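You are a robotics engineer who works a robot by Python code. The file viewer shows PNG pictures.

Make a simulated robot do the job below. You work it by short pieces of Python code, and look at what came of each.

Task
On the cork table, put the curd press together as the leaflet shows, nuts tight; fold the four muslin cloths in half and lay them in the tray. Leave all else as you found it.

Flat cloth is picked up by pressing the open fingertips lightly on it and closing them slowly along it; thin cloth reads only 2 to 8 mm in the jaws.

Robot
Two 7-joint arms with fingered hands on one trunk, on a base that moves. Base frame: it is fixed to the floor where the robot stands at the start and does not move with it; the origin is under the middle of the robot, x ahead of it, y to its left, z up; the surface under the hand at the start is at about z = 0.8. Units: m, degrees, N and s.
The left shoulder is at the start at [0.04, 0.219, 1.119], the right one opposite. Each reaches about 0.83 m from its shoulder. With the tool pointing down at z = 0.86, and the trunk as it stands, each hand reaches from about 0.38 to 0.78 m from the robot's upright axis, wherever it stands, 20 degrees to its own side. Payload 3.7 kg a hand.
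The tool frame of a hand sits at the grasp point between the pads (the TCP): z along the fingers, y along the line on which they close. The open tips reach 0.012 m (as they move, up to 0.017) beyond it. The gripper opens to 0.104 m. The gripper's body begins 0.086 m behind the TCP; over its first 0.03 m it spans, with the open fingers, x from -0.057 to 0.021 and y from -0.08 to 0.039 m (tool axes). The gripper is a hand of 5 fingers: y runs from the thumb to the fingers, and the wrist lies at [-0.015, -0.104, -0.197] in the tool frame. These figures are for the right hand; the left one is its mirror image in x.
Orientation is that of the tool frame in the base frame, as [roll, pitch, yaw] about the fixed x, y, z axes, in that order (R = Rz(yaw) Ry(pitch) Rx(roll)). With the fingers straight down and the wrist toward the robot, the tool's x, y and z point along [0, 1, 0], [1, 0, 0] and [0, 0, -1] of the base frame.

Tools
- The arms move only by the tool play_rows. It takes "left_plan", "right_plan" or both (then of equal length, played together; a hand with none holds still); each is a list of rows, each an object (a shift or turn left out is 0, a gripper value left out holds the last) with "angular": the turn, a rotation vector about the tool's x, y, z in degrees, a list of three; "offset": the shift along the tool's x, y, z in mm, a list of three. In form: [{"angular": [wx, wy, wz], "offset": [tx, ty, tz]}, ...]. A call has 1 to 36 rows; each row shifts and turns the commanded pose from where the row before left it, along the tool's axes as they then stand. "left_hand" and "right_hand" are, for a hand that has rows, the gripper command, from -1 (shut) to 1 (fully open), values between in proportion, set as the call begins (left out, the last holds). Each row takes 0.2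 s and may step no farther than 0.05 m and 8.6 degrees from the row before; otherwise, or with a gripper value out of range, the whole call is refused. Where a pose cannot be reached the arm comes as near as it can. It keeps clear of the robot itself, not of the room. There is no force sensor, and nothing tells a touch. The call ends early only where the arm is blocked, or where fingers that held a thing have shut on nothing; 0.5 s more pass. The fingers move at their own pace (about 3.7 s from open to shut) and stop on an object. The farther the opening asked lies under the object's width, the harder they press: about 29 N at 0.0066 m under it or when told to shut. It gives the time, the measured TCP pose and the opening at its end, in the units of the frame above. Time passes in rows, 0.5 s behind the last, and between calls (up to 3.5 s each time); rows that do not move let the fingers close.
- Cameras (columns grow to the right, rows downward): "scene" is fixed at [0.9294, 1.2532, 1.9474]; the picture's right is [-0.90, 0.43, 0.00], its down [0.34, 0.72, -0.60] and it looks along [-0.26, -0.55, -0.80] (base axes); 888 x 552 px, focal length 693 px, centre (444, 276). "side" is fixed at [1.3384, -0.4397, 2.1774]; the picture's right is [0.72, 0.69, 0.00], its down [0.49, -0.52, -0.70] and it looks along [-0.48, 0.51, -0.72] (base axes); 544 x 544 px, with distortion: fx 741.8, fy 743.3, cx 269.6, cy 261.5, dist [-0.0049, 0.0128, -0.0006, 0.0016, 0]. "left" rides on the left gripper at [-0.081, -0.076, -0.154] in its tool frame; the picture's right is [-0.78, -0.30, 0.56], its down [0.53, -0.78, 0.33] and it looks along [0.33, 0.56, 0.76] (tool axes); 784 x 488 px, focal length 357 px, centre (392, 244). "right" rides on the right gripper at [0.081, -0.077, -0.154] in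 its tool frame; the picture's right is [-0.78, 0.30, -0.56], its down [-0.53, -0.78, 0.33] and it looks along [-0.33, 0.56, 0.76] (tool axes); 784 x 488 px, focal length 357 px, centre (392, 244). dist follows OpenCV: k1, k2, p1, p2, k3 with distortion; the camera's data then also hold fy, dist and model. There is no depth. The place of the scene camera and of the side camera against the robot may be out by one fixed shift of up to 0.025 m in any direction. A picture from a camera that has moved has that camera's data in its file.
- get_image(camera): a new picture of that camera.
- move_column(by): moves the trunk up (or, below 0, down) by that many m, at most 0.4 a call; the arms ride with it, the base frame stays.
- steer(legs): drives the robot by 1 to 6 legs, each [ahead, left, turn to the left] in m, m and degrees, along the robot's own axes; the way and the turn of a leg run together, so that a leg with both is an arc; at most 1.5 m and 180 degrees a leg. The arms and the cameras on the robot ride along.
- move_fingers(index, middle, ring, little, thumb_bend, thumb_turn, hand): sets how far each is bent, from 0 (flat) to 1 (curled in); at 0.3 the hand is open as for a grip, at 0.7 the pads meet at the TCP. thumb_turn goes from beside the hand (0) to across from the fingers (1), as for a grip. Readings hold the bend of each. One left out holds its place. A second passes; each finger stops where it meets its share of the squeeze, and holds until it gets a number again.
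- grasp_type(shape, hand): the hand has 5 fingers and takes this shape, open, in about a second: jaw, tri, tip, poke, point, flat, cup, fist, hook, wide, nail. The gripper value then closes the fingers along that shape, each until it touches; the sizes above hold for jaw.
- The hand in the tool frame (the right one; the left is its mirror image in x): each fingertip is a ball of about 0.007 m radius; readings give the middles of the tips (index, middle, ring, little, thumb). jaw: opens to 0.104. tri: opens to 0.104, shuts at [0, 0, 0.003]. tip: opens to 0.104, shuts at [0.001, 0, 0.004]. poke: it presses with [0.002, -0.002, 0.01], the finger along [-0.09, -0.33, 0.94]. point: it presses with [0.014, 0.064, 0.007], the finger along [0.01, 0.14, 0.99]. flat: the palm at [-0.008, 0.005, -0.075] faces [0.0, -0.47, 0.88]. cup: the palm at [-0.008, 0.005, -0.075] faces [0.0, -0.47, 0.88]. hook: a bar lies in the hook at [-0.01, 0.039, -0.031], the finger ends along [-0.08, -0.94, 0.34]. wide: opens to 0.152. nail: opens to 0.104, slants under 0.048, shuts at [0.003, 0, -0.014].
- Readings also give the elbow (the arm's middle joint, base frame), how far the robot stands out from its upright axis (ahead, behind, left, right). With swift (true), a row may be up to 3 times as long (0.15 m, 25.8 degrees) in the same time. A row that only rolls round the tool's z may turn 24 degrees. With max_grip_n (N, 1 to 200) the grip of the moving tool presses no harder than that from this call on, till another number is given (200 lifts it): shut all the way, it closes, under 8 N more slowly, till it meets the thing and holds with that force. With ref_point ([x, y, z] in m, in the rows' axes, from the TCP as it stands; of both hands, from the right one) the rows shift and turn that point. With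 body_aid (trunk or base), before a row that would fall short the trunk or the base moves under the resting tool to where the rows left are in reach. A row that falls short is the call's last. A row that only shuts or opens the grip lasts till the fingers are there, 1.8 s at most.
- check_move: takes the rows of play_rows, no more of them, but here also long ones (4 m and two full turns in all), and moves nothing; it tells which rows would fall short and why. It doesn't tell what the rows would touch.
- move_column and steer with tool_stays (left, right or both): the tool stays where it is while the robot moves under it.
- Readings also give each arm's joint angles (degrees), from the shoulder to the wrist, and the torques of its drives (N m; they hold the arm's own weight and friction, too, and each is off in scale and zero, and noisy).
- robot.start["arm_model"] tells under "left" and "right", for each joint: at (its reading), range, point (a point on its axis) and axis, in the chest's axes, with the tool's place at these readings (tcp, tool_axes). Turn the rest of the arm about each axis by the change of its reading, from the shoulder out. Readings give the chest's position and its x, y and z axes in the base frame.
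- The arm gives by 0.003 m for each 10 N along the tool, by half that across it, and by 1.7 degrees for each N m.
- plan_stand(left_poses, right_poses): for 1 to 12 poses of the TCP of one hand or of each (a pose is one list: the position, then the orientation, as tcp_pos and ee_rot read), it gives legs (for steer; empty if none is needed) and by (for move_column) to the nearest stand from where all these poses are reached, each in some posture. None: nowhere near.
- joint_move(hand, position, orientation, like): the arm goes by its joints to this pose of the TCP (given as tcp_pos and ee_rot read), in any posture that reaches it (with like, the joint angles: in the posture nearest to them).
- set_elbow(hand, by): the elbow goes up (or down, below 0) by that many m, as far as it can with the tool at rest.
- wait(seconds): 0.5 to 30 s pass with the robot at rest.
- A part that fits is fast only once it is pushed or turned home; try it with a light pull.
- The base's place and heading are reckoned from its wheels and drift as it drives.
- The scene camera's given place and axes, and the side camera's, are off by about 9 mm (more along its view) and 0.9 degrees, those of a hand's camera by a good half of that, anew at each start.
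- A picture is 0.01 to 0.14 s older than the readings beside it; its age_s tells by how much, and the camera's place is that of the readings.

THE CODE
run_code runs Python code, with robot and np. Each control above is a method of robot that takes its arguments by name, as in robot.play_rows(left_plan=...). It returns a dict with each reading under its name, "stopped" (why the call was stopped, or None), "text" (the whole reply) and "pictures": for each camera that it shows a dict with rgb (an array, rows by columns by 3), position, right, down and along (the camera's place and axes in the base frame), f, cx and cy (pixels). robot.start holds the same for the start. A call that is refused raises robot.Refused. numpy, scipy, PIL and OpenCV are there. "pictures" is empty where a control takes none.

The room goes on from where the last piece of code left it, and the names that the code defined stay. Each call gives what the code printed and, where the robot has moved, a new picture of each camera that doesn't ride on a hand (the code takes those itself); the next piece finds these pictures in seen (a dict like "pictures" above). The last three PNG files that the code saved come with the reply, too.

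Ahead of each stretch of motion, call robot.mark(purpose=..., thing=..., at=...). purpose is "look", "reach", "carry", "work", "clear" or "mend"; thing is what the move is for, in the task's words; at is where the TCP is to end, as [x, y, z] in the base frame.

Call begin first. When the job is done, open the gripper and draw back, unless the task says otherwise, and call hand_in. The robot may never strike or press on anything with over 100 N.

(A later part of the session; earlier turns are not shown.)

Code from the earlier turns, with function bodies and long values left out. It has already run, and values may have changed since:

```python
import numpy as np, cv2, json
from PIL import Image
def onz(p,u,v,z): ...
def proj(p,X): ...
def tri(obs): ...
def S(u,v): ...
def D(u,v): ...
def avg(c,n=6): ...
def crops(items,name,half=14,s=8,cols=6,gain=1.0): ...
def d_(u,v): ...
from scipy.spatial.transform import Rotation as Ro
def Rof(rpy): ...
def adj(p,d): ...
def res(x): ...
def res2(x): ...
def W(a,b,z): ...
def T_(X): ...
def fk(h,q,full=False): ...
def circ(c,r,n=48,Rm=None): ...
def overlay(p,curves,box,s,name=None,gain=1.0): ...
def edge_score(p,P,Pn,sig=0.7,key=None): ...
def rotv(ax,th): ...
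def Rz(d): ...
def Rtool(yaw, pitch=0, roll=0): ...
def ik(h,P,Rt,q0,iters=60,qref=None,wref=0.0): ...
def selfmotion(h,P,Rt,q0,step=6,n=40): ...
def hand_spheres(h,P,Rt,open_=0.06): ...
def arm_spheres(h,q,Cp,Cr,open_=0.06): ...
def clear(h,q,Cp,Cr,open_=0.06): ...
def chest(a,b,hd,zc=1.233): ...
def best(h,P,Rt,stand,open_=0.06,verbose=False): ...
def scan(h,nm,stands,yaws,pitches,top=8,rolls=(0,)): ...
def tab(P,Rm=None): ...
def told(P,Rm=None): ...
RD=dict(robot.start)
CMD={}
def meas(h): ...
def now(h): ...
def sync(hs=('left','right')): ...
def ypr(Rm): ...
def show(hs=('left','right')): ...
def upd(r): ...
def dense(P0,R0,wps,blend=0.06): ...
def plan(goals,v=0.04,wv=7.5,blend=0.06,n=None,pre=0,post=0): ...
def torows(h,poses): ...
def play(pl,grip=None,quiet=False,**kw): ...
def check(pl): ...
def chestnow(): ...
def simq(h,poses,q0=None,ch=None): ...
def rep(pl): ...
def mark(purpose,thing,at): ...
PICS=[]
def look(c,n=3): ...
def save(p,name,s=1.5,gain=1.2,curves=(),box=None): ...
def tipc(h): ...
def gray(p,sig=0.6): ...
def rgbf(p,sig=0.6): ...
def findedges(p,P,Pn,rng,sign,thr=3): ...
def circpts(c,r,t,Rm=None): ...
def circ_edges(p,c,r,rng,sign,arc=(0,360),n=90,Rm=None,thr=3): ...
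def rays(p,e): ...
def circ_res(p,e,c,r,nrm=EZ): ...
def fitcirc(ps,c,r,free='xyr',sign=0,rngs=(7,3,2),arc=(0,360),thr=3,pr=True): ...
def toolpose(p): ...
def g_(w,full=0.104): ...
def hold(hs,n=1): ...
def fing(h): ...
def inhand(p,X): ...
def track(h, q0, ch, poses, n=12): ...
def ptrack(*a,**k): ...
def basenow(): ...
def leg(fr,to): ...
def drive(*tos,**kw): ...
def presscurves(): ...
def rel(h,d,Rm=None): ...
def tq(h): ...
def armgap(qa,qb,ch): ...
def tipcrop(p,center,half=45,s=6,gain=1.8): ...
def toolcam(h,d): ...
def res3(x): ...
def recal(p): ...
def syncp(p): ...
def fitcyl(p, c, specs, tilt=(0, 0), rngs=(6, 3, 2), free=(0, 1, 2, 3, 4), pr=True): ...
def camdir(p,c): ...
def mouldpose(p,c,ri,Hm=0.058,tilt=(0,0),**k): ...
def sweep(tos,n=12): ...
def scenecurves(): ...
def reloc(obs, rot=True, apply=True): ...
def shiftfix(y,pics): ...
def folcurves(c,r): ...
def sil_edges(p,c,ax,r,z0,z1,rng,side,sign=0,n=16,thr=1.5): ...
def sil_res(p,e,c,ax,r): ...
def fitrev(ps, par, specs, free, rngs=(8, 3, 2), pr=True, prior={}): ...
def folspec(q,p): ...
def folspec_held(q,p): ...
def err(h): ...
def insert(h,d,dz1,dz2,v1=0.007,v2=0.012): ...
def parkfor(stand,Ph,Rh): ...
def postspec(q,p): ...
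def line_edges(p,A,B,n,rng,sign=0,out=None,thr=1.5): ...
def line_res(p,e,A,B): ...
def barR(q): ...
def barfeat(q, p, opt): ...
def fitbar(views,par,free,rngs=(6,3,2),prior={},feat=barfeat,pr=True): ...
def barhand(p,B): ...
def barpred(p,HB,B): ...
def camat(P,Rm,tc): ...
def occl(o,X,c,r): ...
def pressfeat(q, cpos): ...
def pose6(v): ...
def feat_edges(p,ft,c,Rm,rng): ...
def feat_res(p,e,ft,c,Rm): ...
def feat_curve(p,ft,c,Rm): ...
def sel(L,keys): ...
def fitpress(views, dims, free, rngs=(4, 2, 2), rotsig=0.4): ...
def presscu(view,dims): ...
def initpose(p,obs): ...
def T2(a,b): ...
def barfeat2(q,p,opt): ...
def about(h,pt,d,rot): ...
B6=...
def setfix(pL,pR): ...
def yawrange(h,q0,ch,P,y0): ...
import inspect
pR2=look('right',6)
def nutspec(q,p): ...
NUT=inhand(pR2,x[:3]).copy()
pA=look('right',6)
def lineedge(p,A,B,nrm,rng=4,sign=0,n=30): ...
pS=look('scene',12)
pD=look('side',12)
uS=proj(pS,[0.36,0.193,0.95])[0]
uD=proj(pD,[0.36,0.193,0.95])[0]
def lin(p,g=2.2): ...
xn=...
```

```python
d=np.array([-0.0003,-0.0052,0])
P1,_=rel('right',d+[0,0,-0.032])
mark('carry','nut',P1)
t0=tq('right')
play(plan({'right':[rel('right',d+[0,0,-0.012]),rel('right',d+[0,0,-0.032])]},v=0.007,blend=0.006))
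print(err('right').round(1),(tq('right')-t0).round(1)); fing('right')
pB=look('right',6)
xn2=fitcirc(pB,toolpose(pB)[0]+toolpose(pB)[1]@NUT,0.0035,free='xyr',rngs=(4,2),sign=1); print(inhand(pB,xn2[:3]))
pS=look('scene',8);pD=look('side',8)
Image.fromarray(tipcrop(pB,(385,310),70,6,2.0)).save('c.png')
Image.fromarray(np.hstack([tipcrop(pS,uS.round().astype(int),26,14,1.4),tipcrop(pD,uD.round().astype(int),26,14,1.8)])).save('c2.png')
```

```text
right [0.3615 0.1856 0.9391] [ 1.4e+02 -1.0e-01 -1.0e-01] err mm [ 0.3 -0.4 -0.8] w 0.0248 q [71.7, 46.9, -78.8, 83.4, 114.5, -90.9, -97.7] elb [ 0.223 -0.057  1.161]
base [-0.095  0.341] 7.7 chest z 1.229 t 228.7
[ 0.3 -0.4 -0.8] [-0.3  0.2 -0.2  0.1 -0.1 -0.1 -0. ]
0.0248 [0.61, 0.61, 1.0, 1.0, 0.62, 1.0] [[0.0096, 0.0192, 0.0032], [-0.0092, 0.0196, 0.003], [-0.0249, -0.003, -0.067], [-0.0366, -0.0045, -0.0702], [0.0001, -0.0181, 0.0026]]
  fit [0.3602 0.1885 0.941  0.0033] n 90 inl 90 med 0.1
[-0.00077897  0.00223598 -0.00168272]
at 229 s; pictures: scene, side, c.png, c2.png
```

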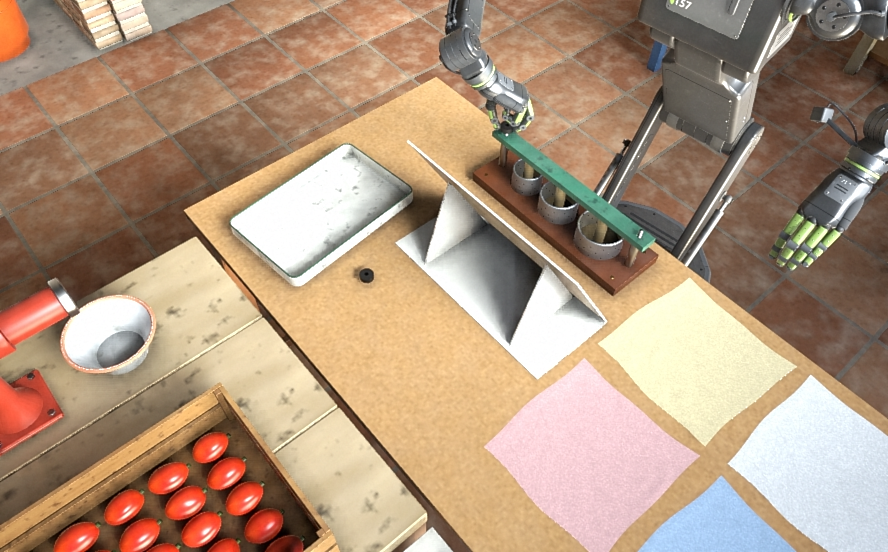

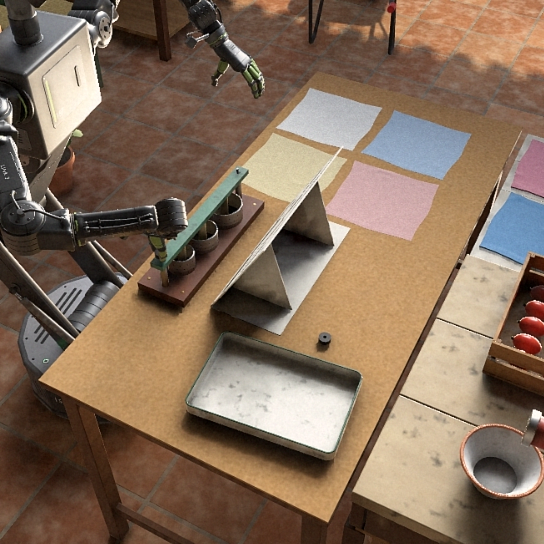

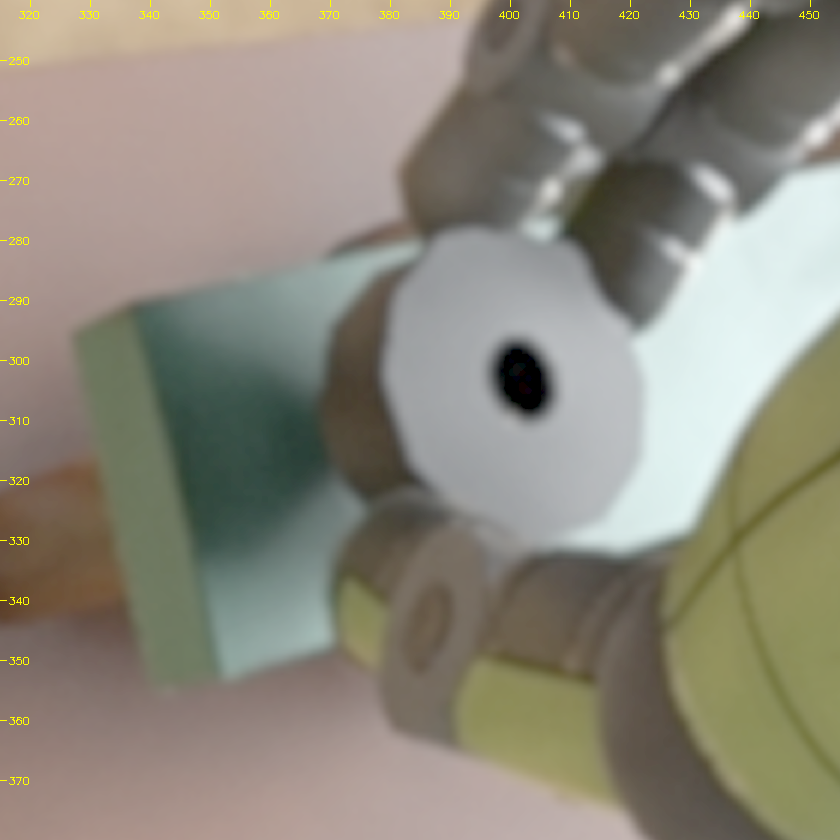

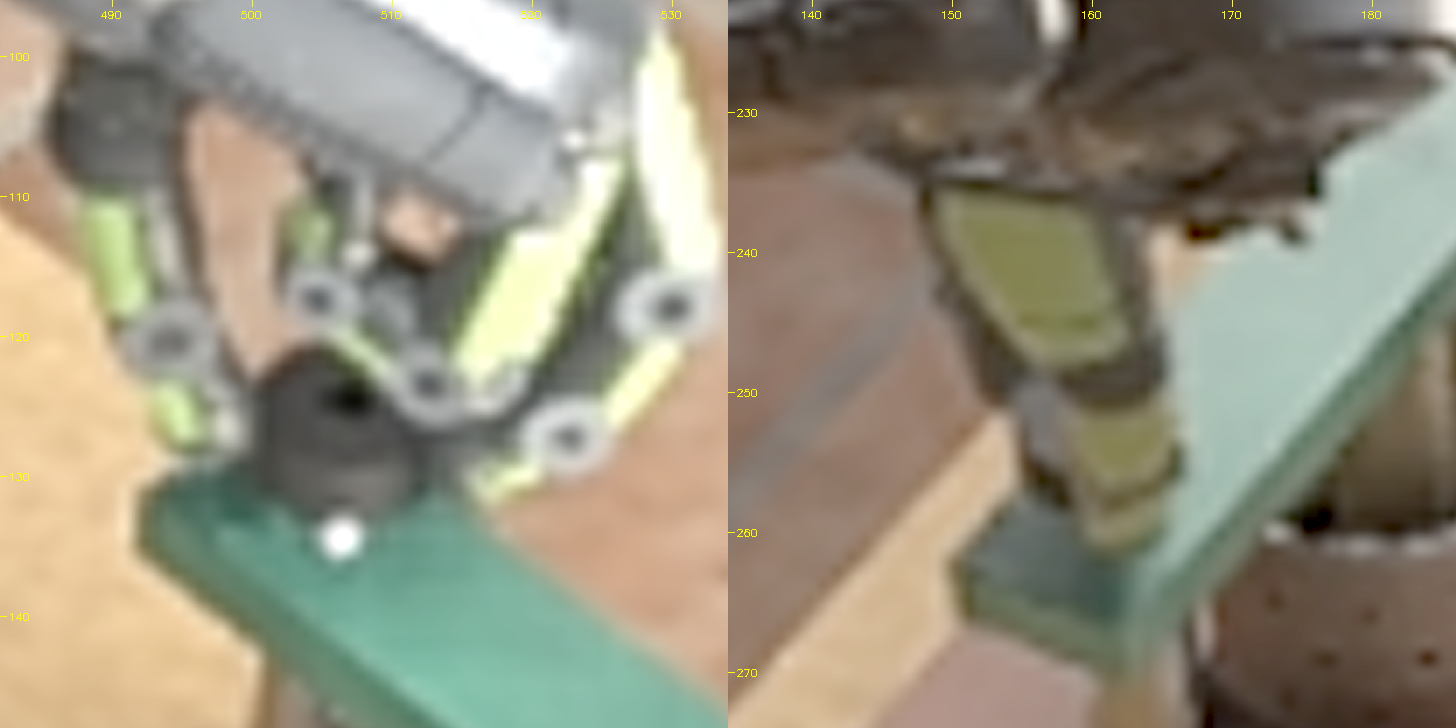

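```python
mark('work','nut',rel('right',[0,0,-0.005])[0])
play(plan({'right':[rel('right',[0,0,-0.005])]},v=0.003))
print(err('right').round(1),(tq('right')-t0).round(1)); fing('right')
def nutin(p,guess=None):
    P,Rm=toolpose(p); x_=fitcirc(p,P+Rm@(NUT if guess is None else guess),0.0035,free='xyr',rngs=(5,3,2),sign=1,pr=False); return x_,inhand(p,x_[:3])
pC=look('right',6); x_,ih=nutin(pC); print(x_.round(4),(ih*1000).round(1),proj(pC,x_[:3]).round(1))
pS=look('scene',8)
Image.fromarray(np.hstack([tipcrop(pC,(385,310),60,6,2.0),tipcrop(pS,uS.round().astype(int),24,15,1.4)])).save('c.png')
```

```text
right [0.3612 0.1859 0.9359] [ 1.4e+02 -1.0e-01 -1.0e-01] err mm [-0.  -0.1  1. ] w 0.0241 q [71.3, 46.8, -78.7, 83.2, 114.3, -90.7, -97.9] elb [ 0.223 -0.057  1.159]
base [-0.095  0.341] 7.7 chest z 1.229 t 229.8
[-0.  -0.1  1. ] [-1.   0.4 -1.9 -0.1 -0.3  0.4 -0.1]
0.0241 [0.61, 0.61, 1.0, 1.0, 0.62, 1.0] [[0.009, 0.0194, 0.004], [-0.0085, 0.0194, 0.0024], [-0.0249, -0.003, -0.067], [-0.0366, -0.0045, -0.0702], [0.0015, -0.0175, 0.0033]]
[0.36   0.1888 0.938  0.0033] [-1.   2.1 -1.7] [[402.4 303.6]]
at 230 s; pictures: scene, side, c.png
```

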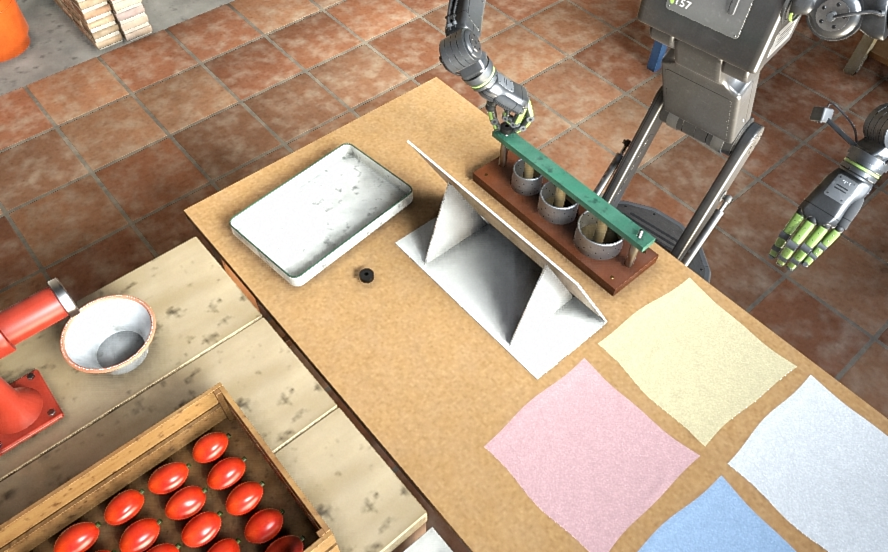

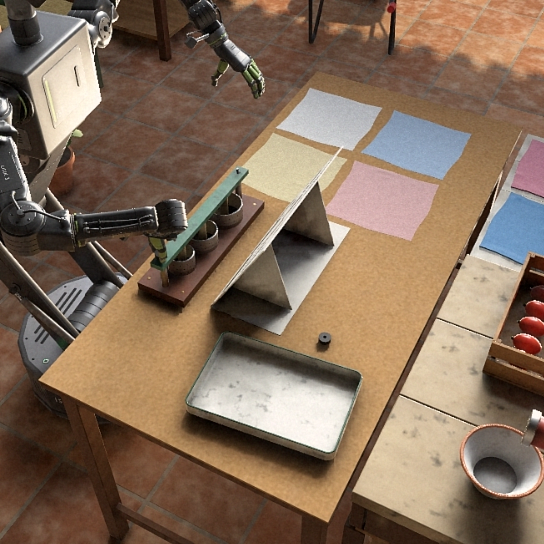

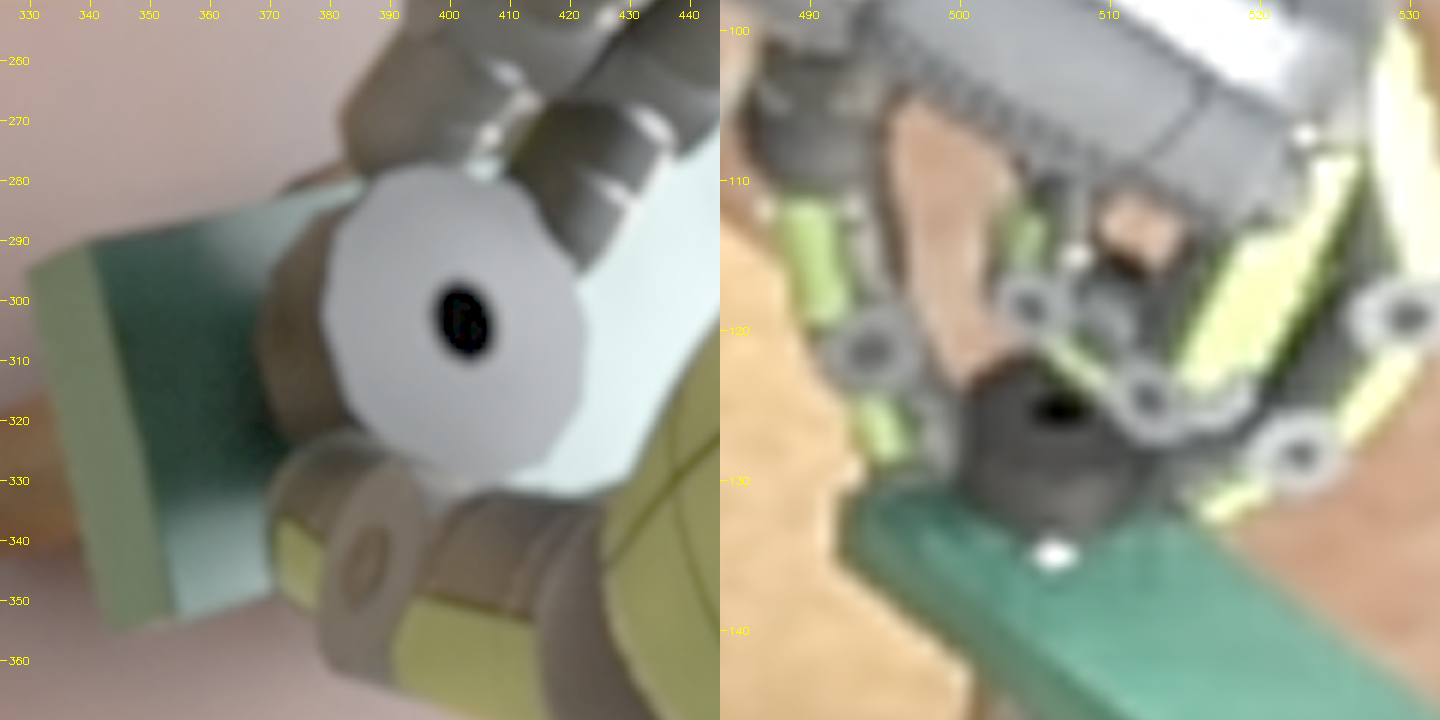

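```python
AX=np.array([0.360,0.1888,0.938])
def screwplan(h,ax,deg,dz,wv=7.8,d=(0,0),pre=0,post=0):
    n=max(2,int(np.ceil(abs(deg)/10)))
    return plan({h:[about(h,ax,[d[0]*k/n,d[1]*k/n,dz*k/n],Rz(deg*k/n)) for k in range(1,n+1)]},wv=wv,blend=0.0,pre=pre,post=post)
pl=screwplan('right',AX,-85,-0.0006)
mark('work','nut',tab(pl['right'][-1][0]))
play(pl); fing('right')
pC2=look('right',6); x_,ih=nutin(pC2); print(x_.round(4),(ih*1000).round(1),proj(pC2,x_[:3]).round(1))
pS=look('scene',8);pD=look('side',8)
Image.fromarray(np.hstack([tipcrop(pC,(385,310),60,6,2.0),tipcrop(pC2,(385,310),60,6,2.0)])).save('c.png')
Image.fromarray(np.hstack([tipcrop(pS,uS.round().astype(int),26,14,1.4),tipcrop(pD,uD.round().astype(int),26,14,1.8)])).save('c2.png')
```

```text
right [0.3573 0.1882 0.9354] [54.9 -0.1 -0.1] err mm [-0.   0.8  1.1] w 0.0248 q [66.0, 68.7, -80.9, 118.1, 74.0, -45.5, 3.4] elb [ 0.136 -0.139  1.177]
base [-0.095  0.341] 7.7 chest z 1.2282 t 232.8
0.0248 [0.62, 0.61, 1.0, 1.0, 0.61, 1.0] [[0.0082, 0.0181, 0.0033], [-0.0084, 0.0193, 0.0033], [-0.0249, -0.003, -0.067], [-0.0366, -0.0045, -0.0702], [-0.0006, -0.0184, 0.0015]]
[0.3604 0.1891 0.9374 0.0038] [-2.1  2.4 -1.7] [[403.9 304. ]]
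at 233 s; pictures: scene, side, c.png, c2.png
```

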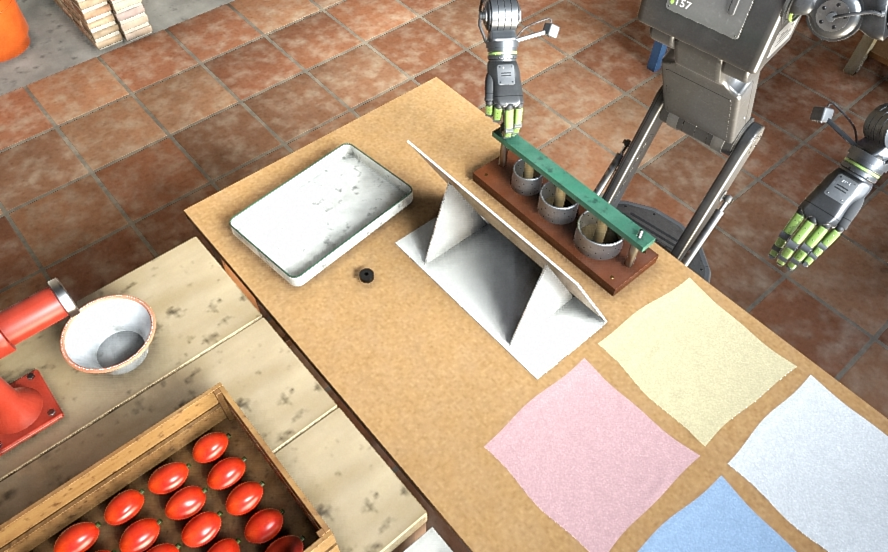

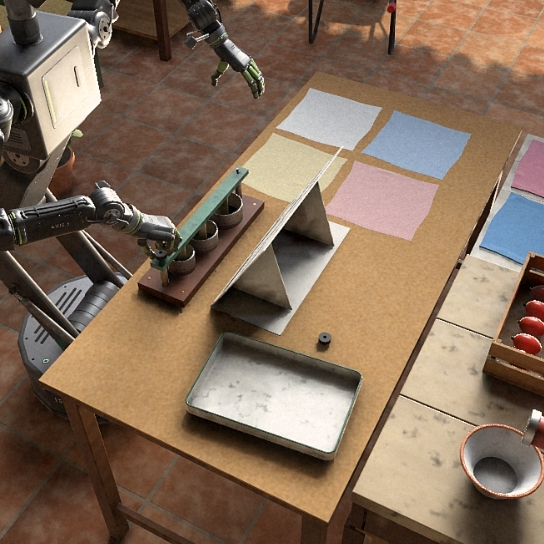

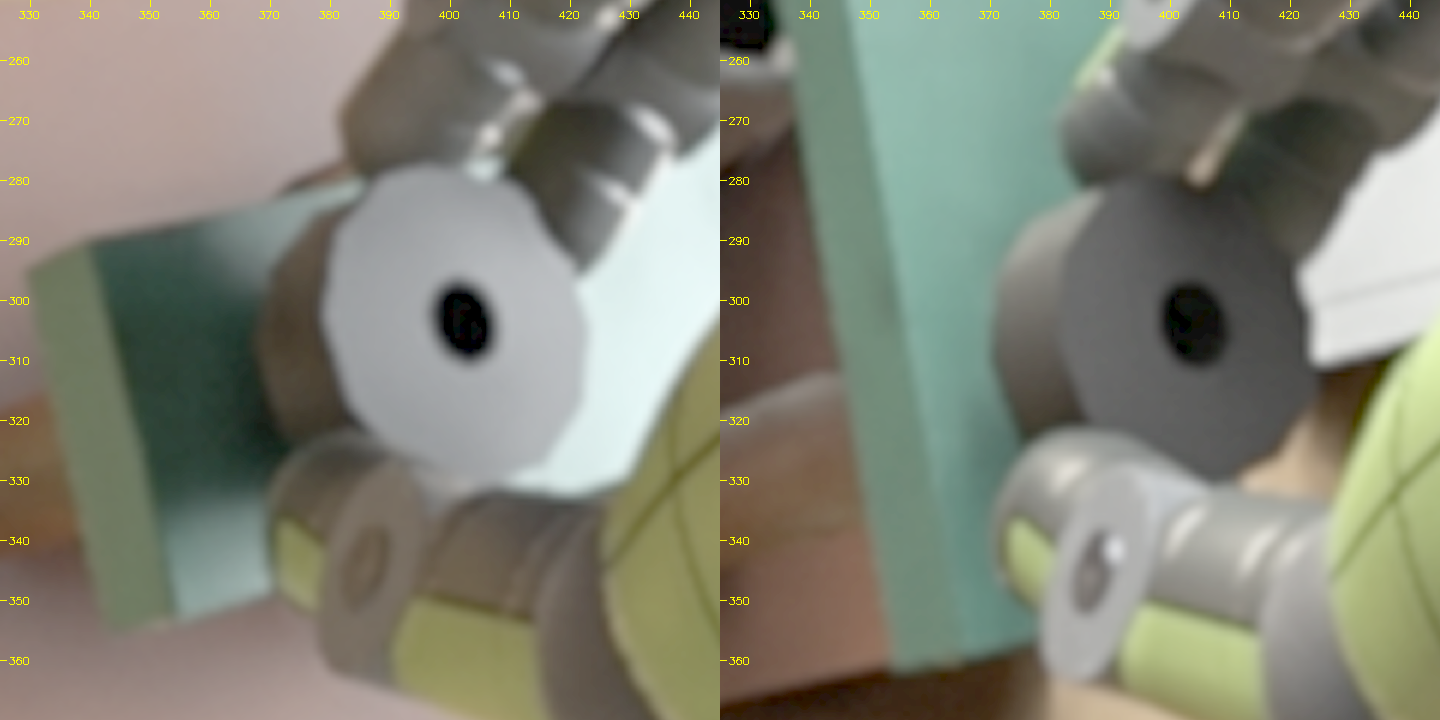

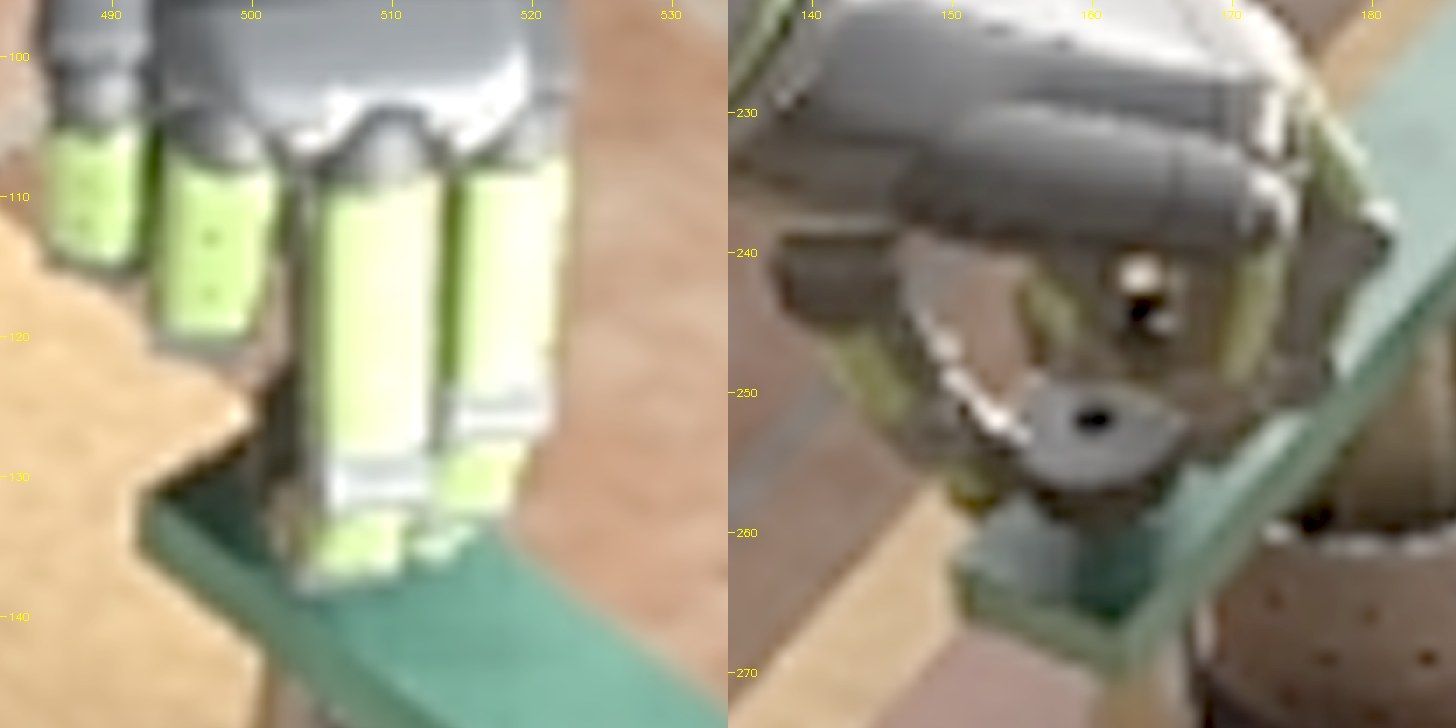

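```python
def blob(p,uv,r=2.2):
    g=np.asarray(p['rgb'],float).mean(2); u,v=uv
    for _ in range(5):
        U,V=np.meshgrid(np.arange(int(u)-4,int(u)+6),np.arange(int(v)-4,int(v)+6)); m=np.hypot(U-u,V-v)<r
        val=g[V,U]; w=np.maximum(np.percentile(val[m],80)-val,0)*m; u,v=(w*U).sum()/w.sum(),(w*V).sum()/w.sum()
    return np.array([u,v]).round(2)
print('side hole',blob(pD,(160.2,251.8)))
pl=screwplan('right',AX,-80,-0.0007); rep(pl)
mark('work','nut',tab(pl['right'][-1][0]))
play(pl); fing('right')
pC3=look('right',6); x_,ih=nutin(pC3); print(x_.round(4),(ih*1000).round(1),proj(pC3,x_[:3]).round(1))
pS=look('scene',8);pD=look('side',8)
Image.fromarray(np.hstack([tipcrop(pC2,(385,310),60,6,2.0),tipcrop(pC3,(385,310),60,6,2.0)])).save('c.png')
Image.fromarray(np.hstack([tipcrop(pS,uS.round().astype(int),26,14,1.4),tipcrop(pD,uD.round().astype(int),26,14,1.8)])).save('c2.png')
```

```text
side hole [160.22 251.93]
right 13 rows; max ik err 0.0001 min leaflet clr 0.109 q end [  59.   48.  -76.  126.   32. -104.  101.] elbow end [ 0.2  -0.07  1.12] min margin 11
every row is in reach
right fingertips at the last pose, as now bent (base frame): [[0.315, 0.277, 0.929], [0.314, 0.261, 0.929], [0.289, 0.248, 0.998], [0.286, 0.236, 1.002], [0.278, 0.274, 0.93]]
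right [0.3592 0.192  0.9358] [-24.8  -0.2   0. ] err mm [1.  0.9 2.2] w 0.0252 q [59.6, 48.5, -75.9, 126.3, 32.5, -103.4, 101.3] elb [ 0.2   -0.067  1.12 ]
base [-0.095  0.341] 7.7 chest z 1.229 t 235.6
0.0252 [0.62, 0.62, 1.0, 1.0, 0.61, 1.0] [[0.0082, 0.0181, 0.0033], [-0.0095, 0.0188, 0.0022], [-0.0249, -0.003, -0.067], [-0.0366, -0.0045, -0.0702], [-0.0006, -0.0184, 0.0015]]
[0.3604 0.1889 0.9375 0.004 ] [-2.1  2.5 -1.7] [[404.1 303.8]]
at 236 s; pictures: scene, side, c.png, c2.png
```

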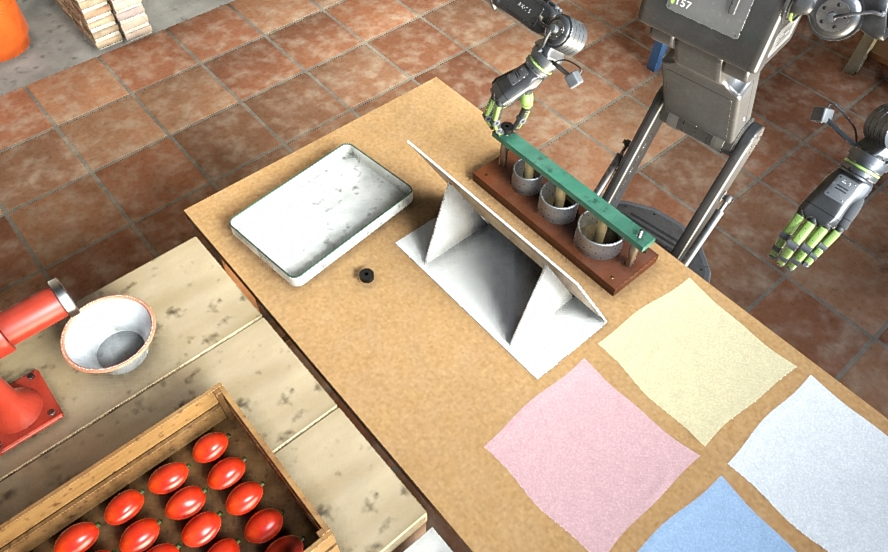

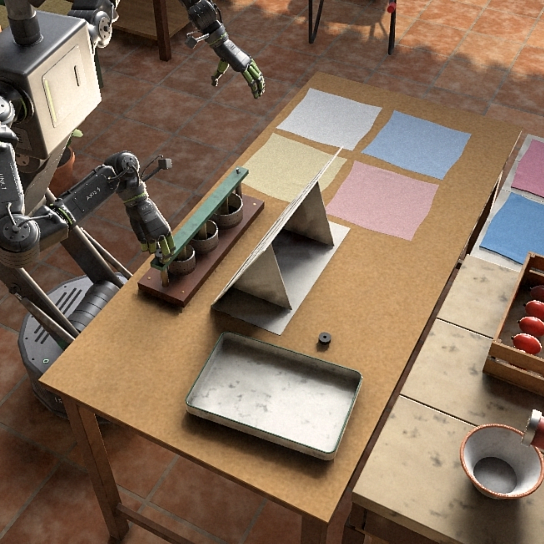

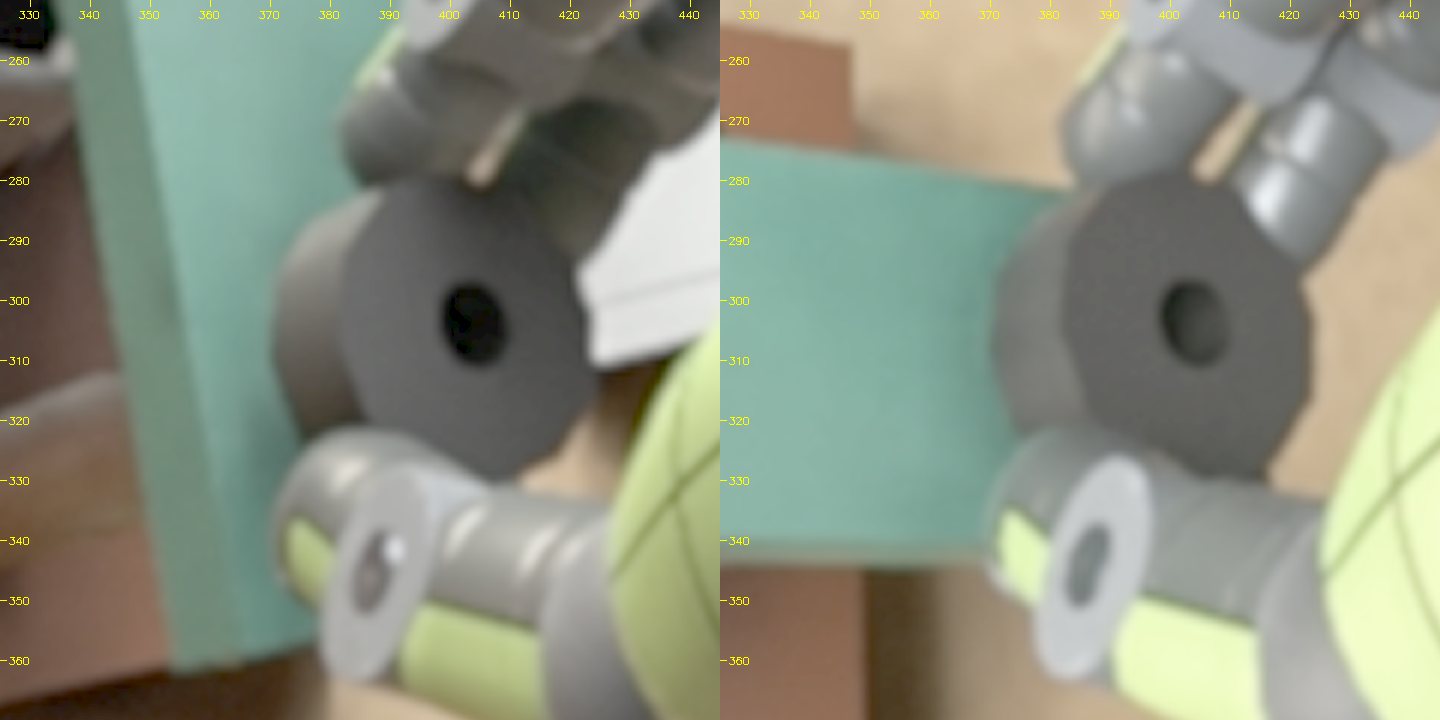

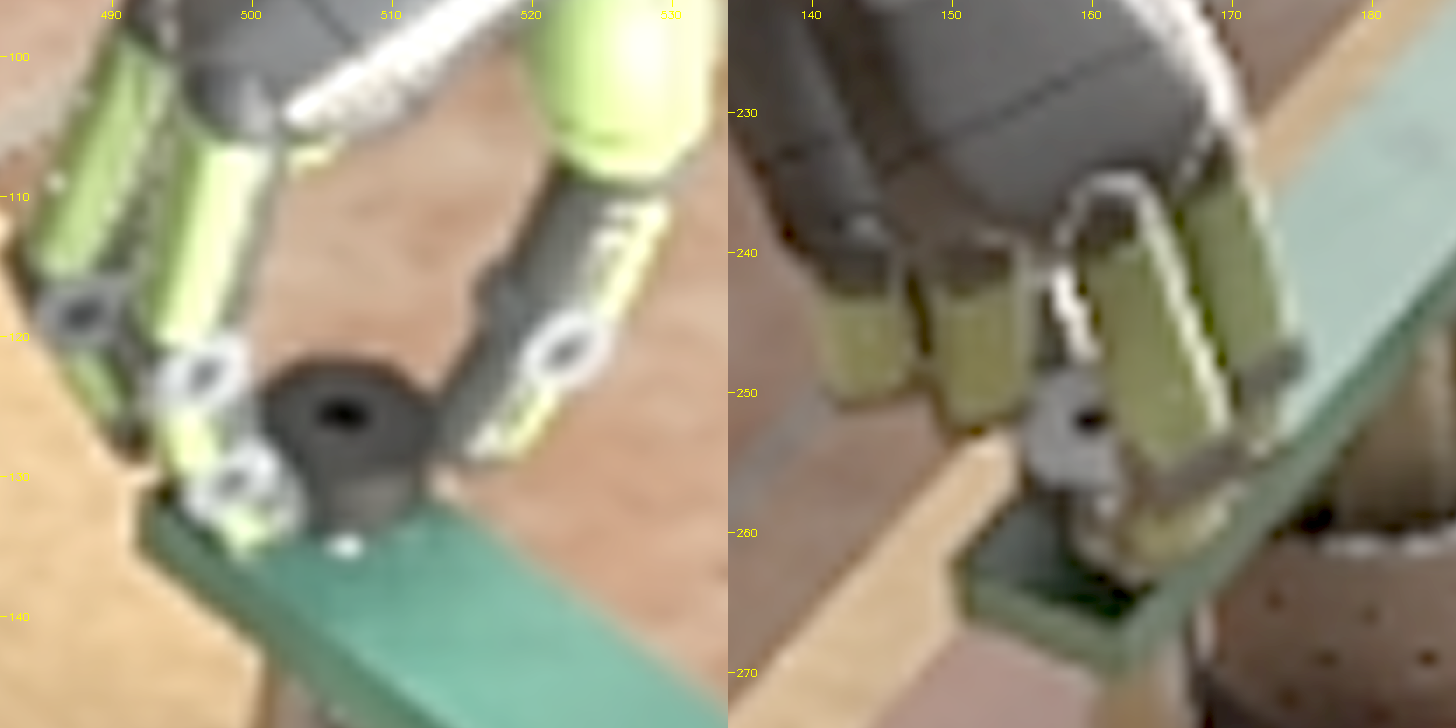

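```python
ptrack('right',RD['right_joint angles'],chestnow(),[((0.36,0.189,0.935),Rtool(y)) for y in (60,140,170,200,230)])
def rollrows(h,ref,deg,dz=0,step=18,grip=None,zero=1,dz0=0,**kw):
    # roll about the vertical through the tool point ref; deg<0 is clockwise from above
    n=max(1,int(np.ceil(abs(deg)/step+1.0)) if abs(deg)>2.5*step else int(np.ceil(abs(deg)/step))); w=np.ones(n)
    if abs(deg)>2.5*step: w[[0,-1]]=0.5
    w/=w.sum(); rows=[{'angular':[0,0,0],'offset':[0,0,0]}]*zero
    for i,k in enumerate(w): rows.append({'angular':[0,0,round(float(-deg*k),3)],'offset':[0,0,round(float(-dz*k*1000-(dz0*1000 if i==0 else 0)),3)]})
    a={h+'_plan':rows}
    if grip is not None: a[h+'_hand']=float(grip)
    r=upd(robot.play_rows(**a,ref_point=[float(x) for x in ref],**kw))
    P,Rm=CMD[h]; c=P+Rm@ref+Rm[:,2]*(-dz-dz0); R2=Rm@Ro.from_rotvec([0,0,np.radians(-deg)]).as_matrix(); CMD[h]=(c-R2@ref,R2)
    if r['stopped']: print(r['text'][:500]); sync([h])
    return r
REF=np.array([-0.0012,0.0022,0.0])
print((tab(*CMD['right'])[0]+tab(*CMD['right'])[1]@REF).round(4))
mark('work','nut',(0.36,0.189,0.936))
try:
    rollrows('right',REF,165,dz=0.0015,step=20,grip=g_(0.040))
except robot.Refused as e: print('refused',e)
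show(['right']); fing('right')
pC4=look('right',6); x_,ih=nutin(pC4); print(x_.round(4),(ih*1000).round(1),proj(pC4,x_[:3]).round(1))
pS=look('scene',8);pD=look('side',8)
Image.fromarray(np.hstack([tipcrop(pC,(385,310),60,6,2.0),tipcrop(pC4,(385,310),60,6,2.0)])).save('c.png')
Image.fromarray(np.hstack([tipcrop(pS,uS.round().astype(int),26,14,1.4),tipcrop(pD,uD.round().astype(int),26,14,1.8)])).save('c2.png')
```

```text
q [ 68.  68. -83. 115.  80. -45.  -6.] err 0.0 margin 15 j 4 clr 0.107 elb [ 0.14 -0.14  1.18]
    q [ 73.  46. -81.  83. 115. -90. -98.] err 0.0 margin 25 j 6 clr 0.118 elb [ 0.23 -0.05  1.16]
    q [  76.   38.  -84.   77.  111. -104. -121.] err 0.0 margin 11 j 6 clr 0.114 elb [ 0.25 -0.01  1.17]
    q [  78.   32.  -89.   78.  103. -113. -143.] err 0.0 margin 2 j 6 clr 0.112 elb [0.27 0.02 1.17]
    q [  82.   30.  -97.   85.   94. -115. -164.] err 0.0 margin 0 j 6 clr 0.115 elb [0.27 0.03 1.19]
[0.3596 0.1891 0.9336]
right [0.361  0.1861 0.9346] [140.2  -0.    0.6] err mm [ 0.4 -0.7 -0.5] w 0.0414 q [72.7, 46.5, -81.0, 82.6, 115.4, -90.4, -98.2] elb [ 0.225 -0.055  1.163]
base [-0.095  0.341] 7.7 chest z 1.2283 t 238.9
0.0414 [0.55, 0.54, 0.95, 0.96, 0.53, 1.0] [[0.009, 0.0276, 0.0046], [-0.0093, 0.0272, 0.0041], [-0.0253, -0.0069, -0.0551], [-0.0362, -0.0088, -0.0614], [-0.0003, -0.0282, 0.0018]]
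[0.3597 0.1891 0.9364 0.0034] [-1.1  2.5 -1.7] [[402.6 303. ]]
at 239 s; pictures: scene, side, c.png, c2.png
```

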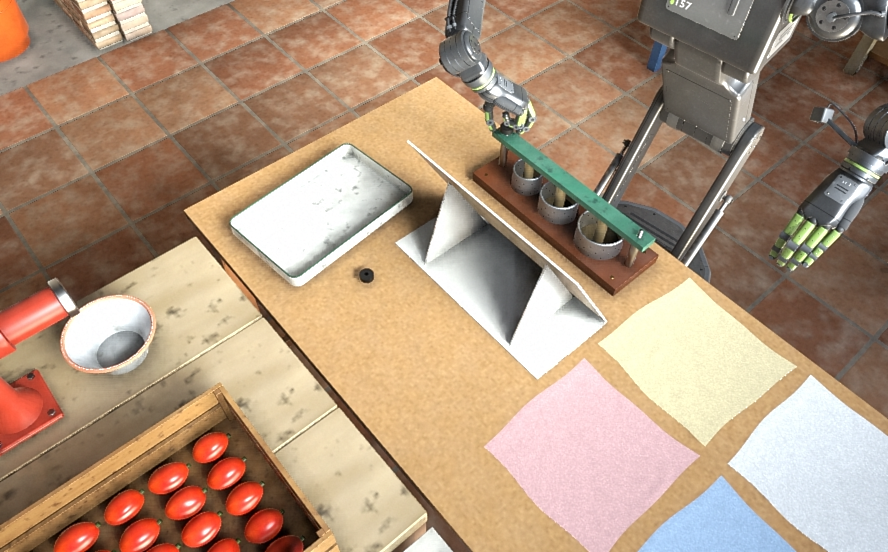

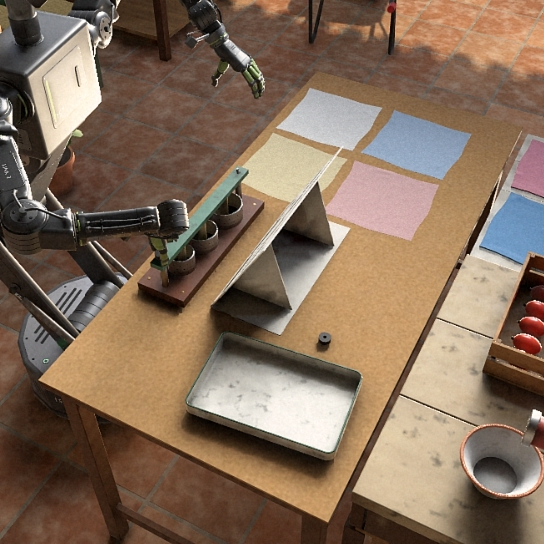

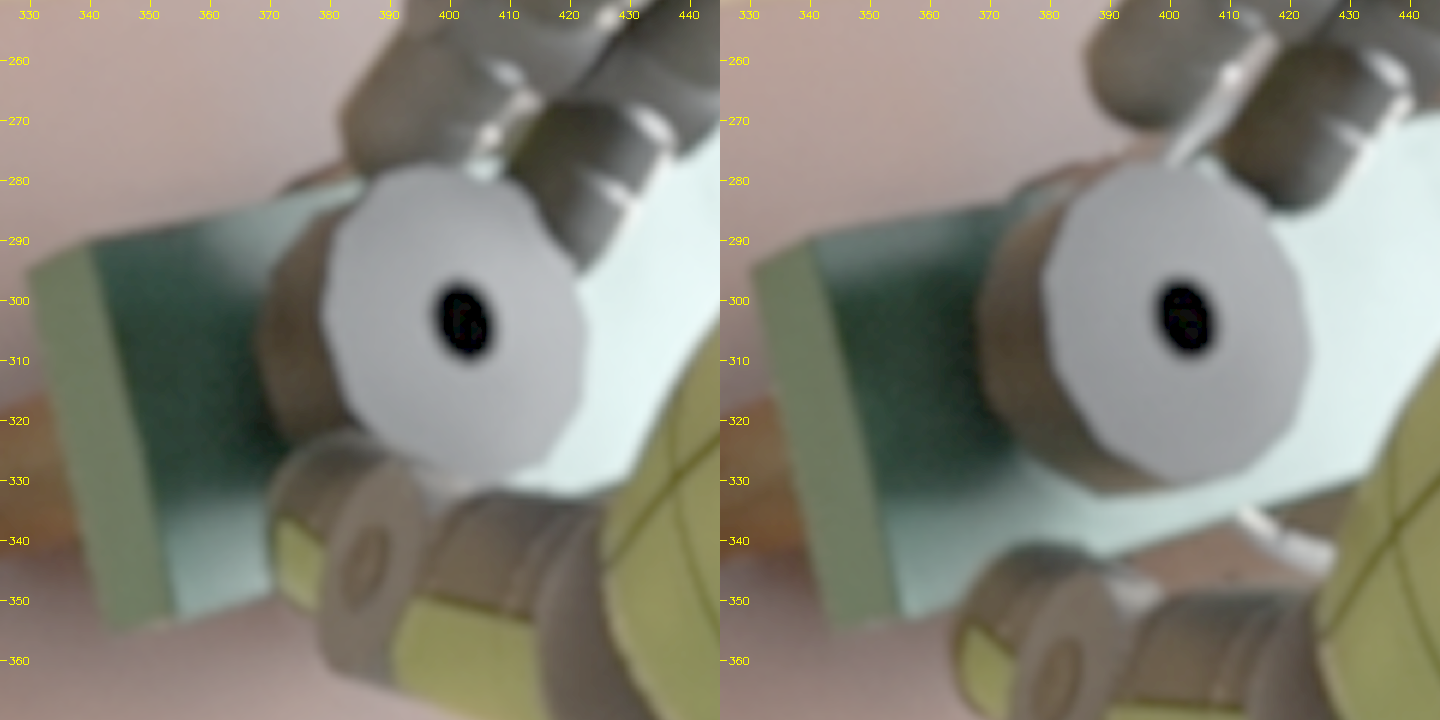

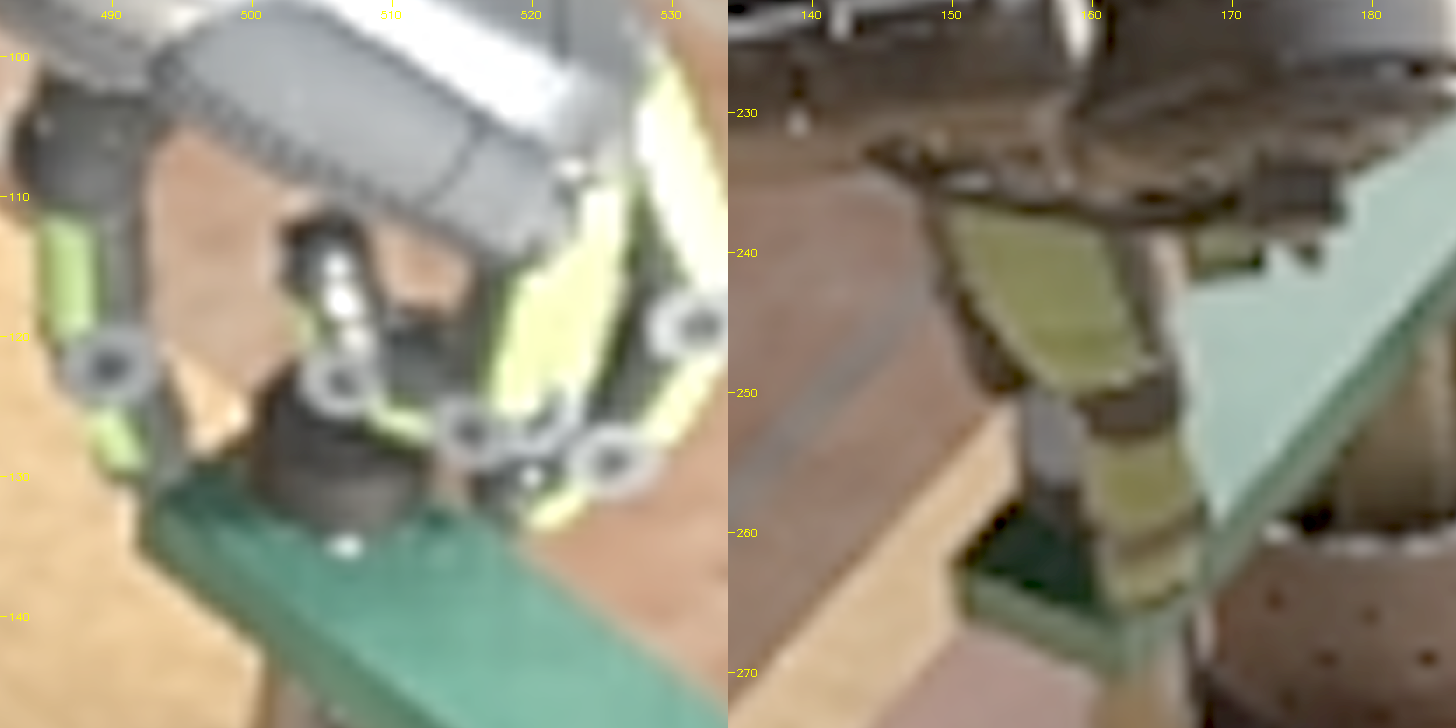

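```python
def barend(p,b0,z=0.917,a0=0.36):
    e=lineedge(p,(a0-0.013,b0,z),(a0+0.013,b0,z),(0,1,0),3); X=np.array([onz(p,u,v,z) for u,v in e]); k=np.polyfit(X[:,0]-a0,X[:,1],1); return k[1]
def nuth(p,b0=0.1665,e=None,sg=1):
    x_,ih=nutin(p); be=barend(p,b0); o=p['position']; d=x_[:3]-o; X=o+d*((be+sg*(e or EE))-o[1])/d[1]; return X,be
be=barend(pA,0.1665); EE=0.1882-be; print(be,EE)
for p in (pB,pC,pC4): print(nuth(p))
def cycle(h,y_hi,y_lo,press=0.0012,pitch=0.00125,gw=0.021,N=12,step=15):
    y=ypr(tab(*CMD[h])[1])[0]; deg=y_lo-y
    rollrows(h,REF,deg,dz=pitch*deg/360,dz0=-press,step=step,grip=g_(gw),max_grip_n=N)
    e1=err(h).round(1); w=RD[h+'_grip_width']; p1=look(h,2)
    rollrows(h,REF,y_hi-y_lo,dz=press,step=21,grip=g_(0.040))
    p=look(h,4); print('stroke',round(deg),'err',e1,'w',w,'| back: z',now(h)[0][2].round(4),'t',RD['clock']); return p1,p
mark('work','nut',(0.36,0.189,0.934))
for i in range(2):
    p1,p=cycle('right',160,-25); print(nuth(p))
Image.fromarray(np.hstack([tipcrop(p1,(385,310),60,6,2.0),tipcrop(p,(385,310),60,6,2.0)])).save('c.png')
```

```text
0.1648667644401317 0.0233332355598683
(array([0.36017522, 0.18845044, 0.94106441]), np.float64(0.16511720055364063))
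(array([0.35997447, 0.18861146, 0.9382708 ]), np.float64(0.16527821988321523))
(array([0.35977177, 0.1883439 , 0.93739704]), np.float64(0.16501066706804768))
stroke -165 err [ 1.3 -0.3  1.1] w 0.0241 | back: z 0.9343 t 246.5
(array([0.36006937, 0.18839295, 0.93695934]), np.float64(0.1650597129495773))
stroke -185 err [ 1.  -0.9  1.2] w 0.0241 | back: z 0.9338 t 254.1
(array([0.35981336, 0.18825299, 0.93598187]), np.float64(0.1649197576969645))
at 254 s; pictures: scene, side, c.png
```

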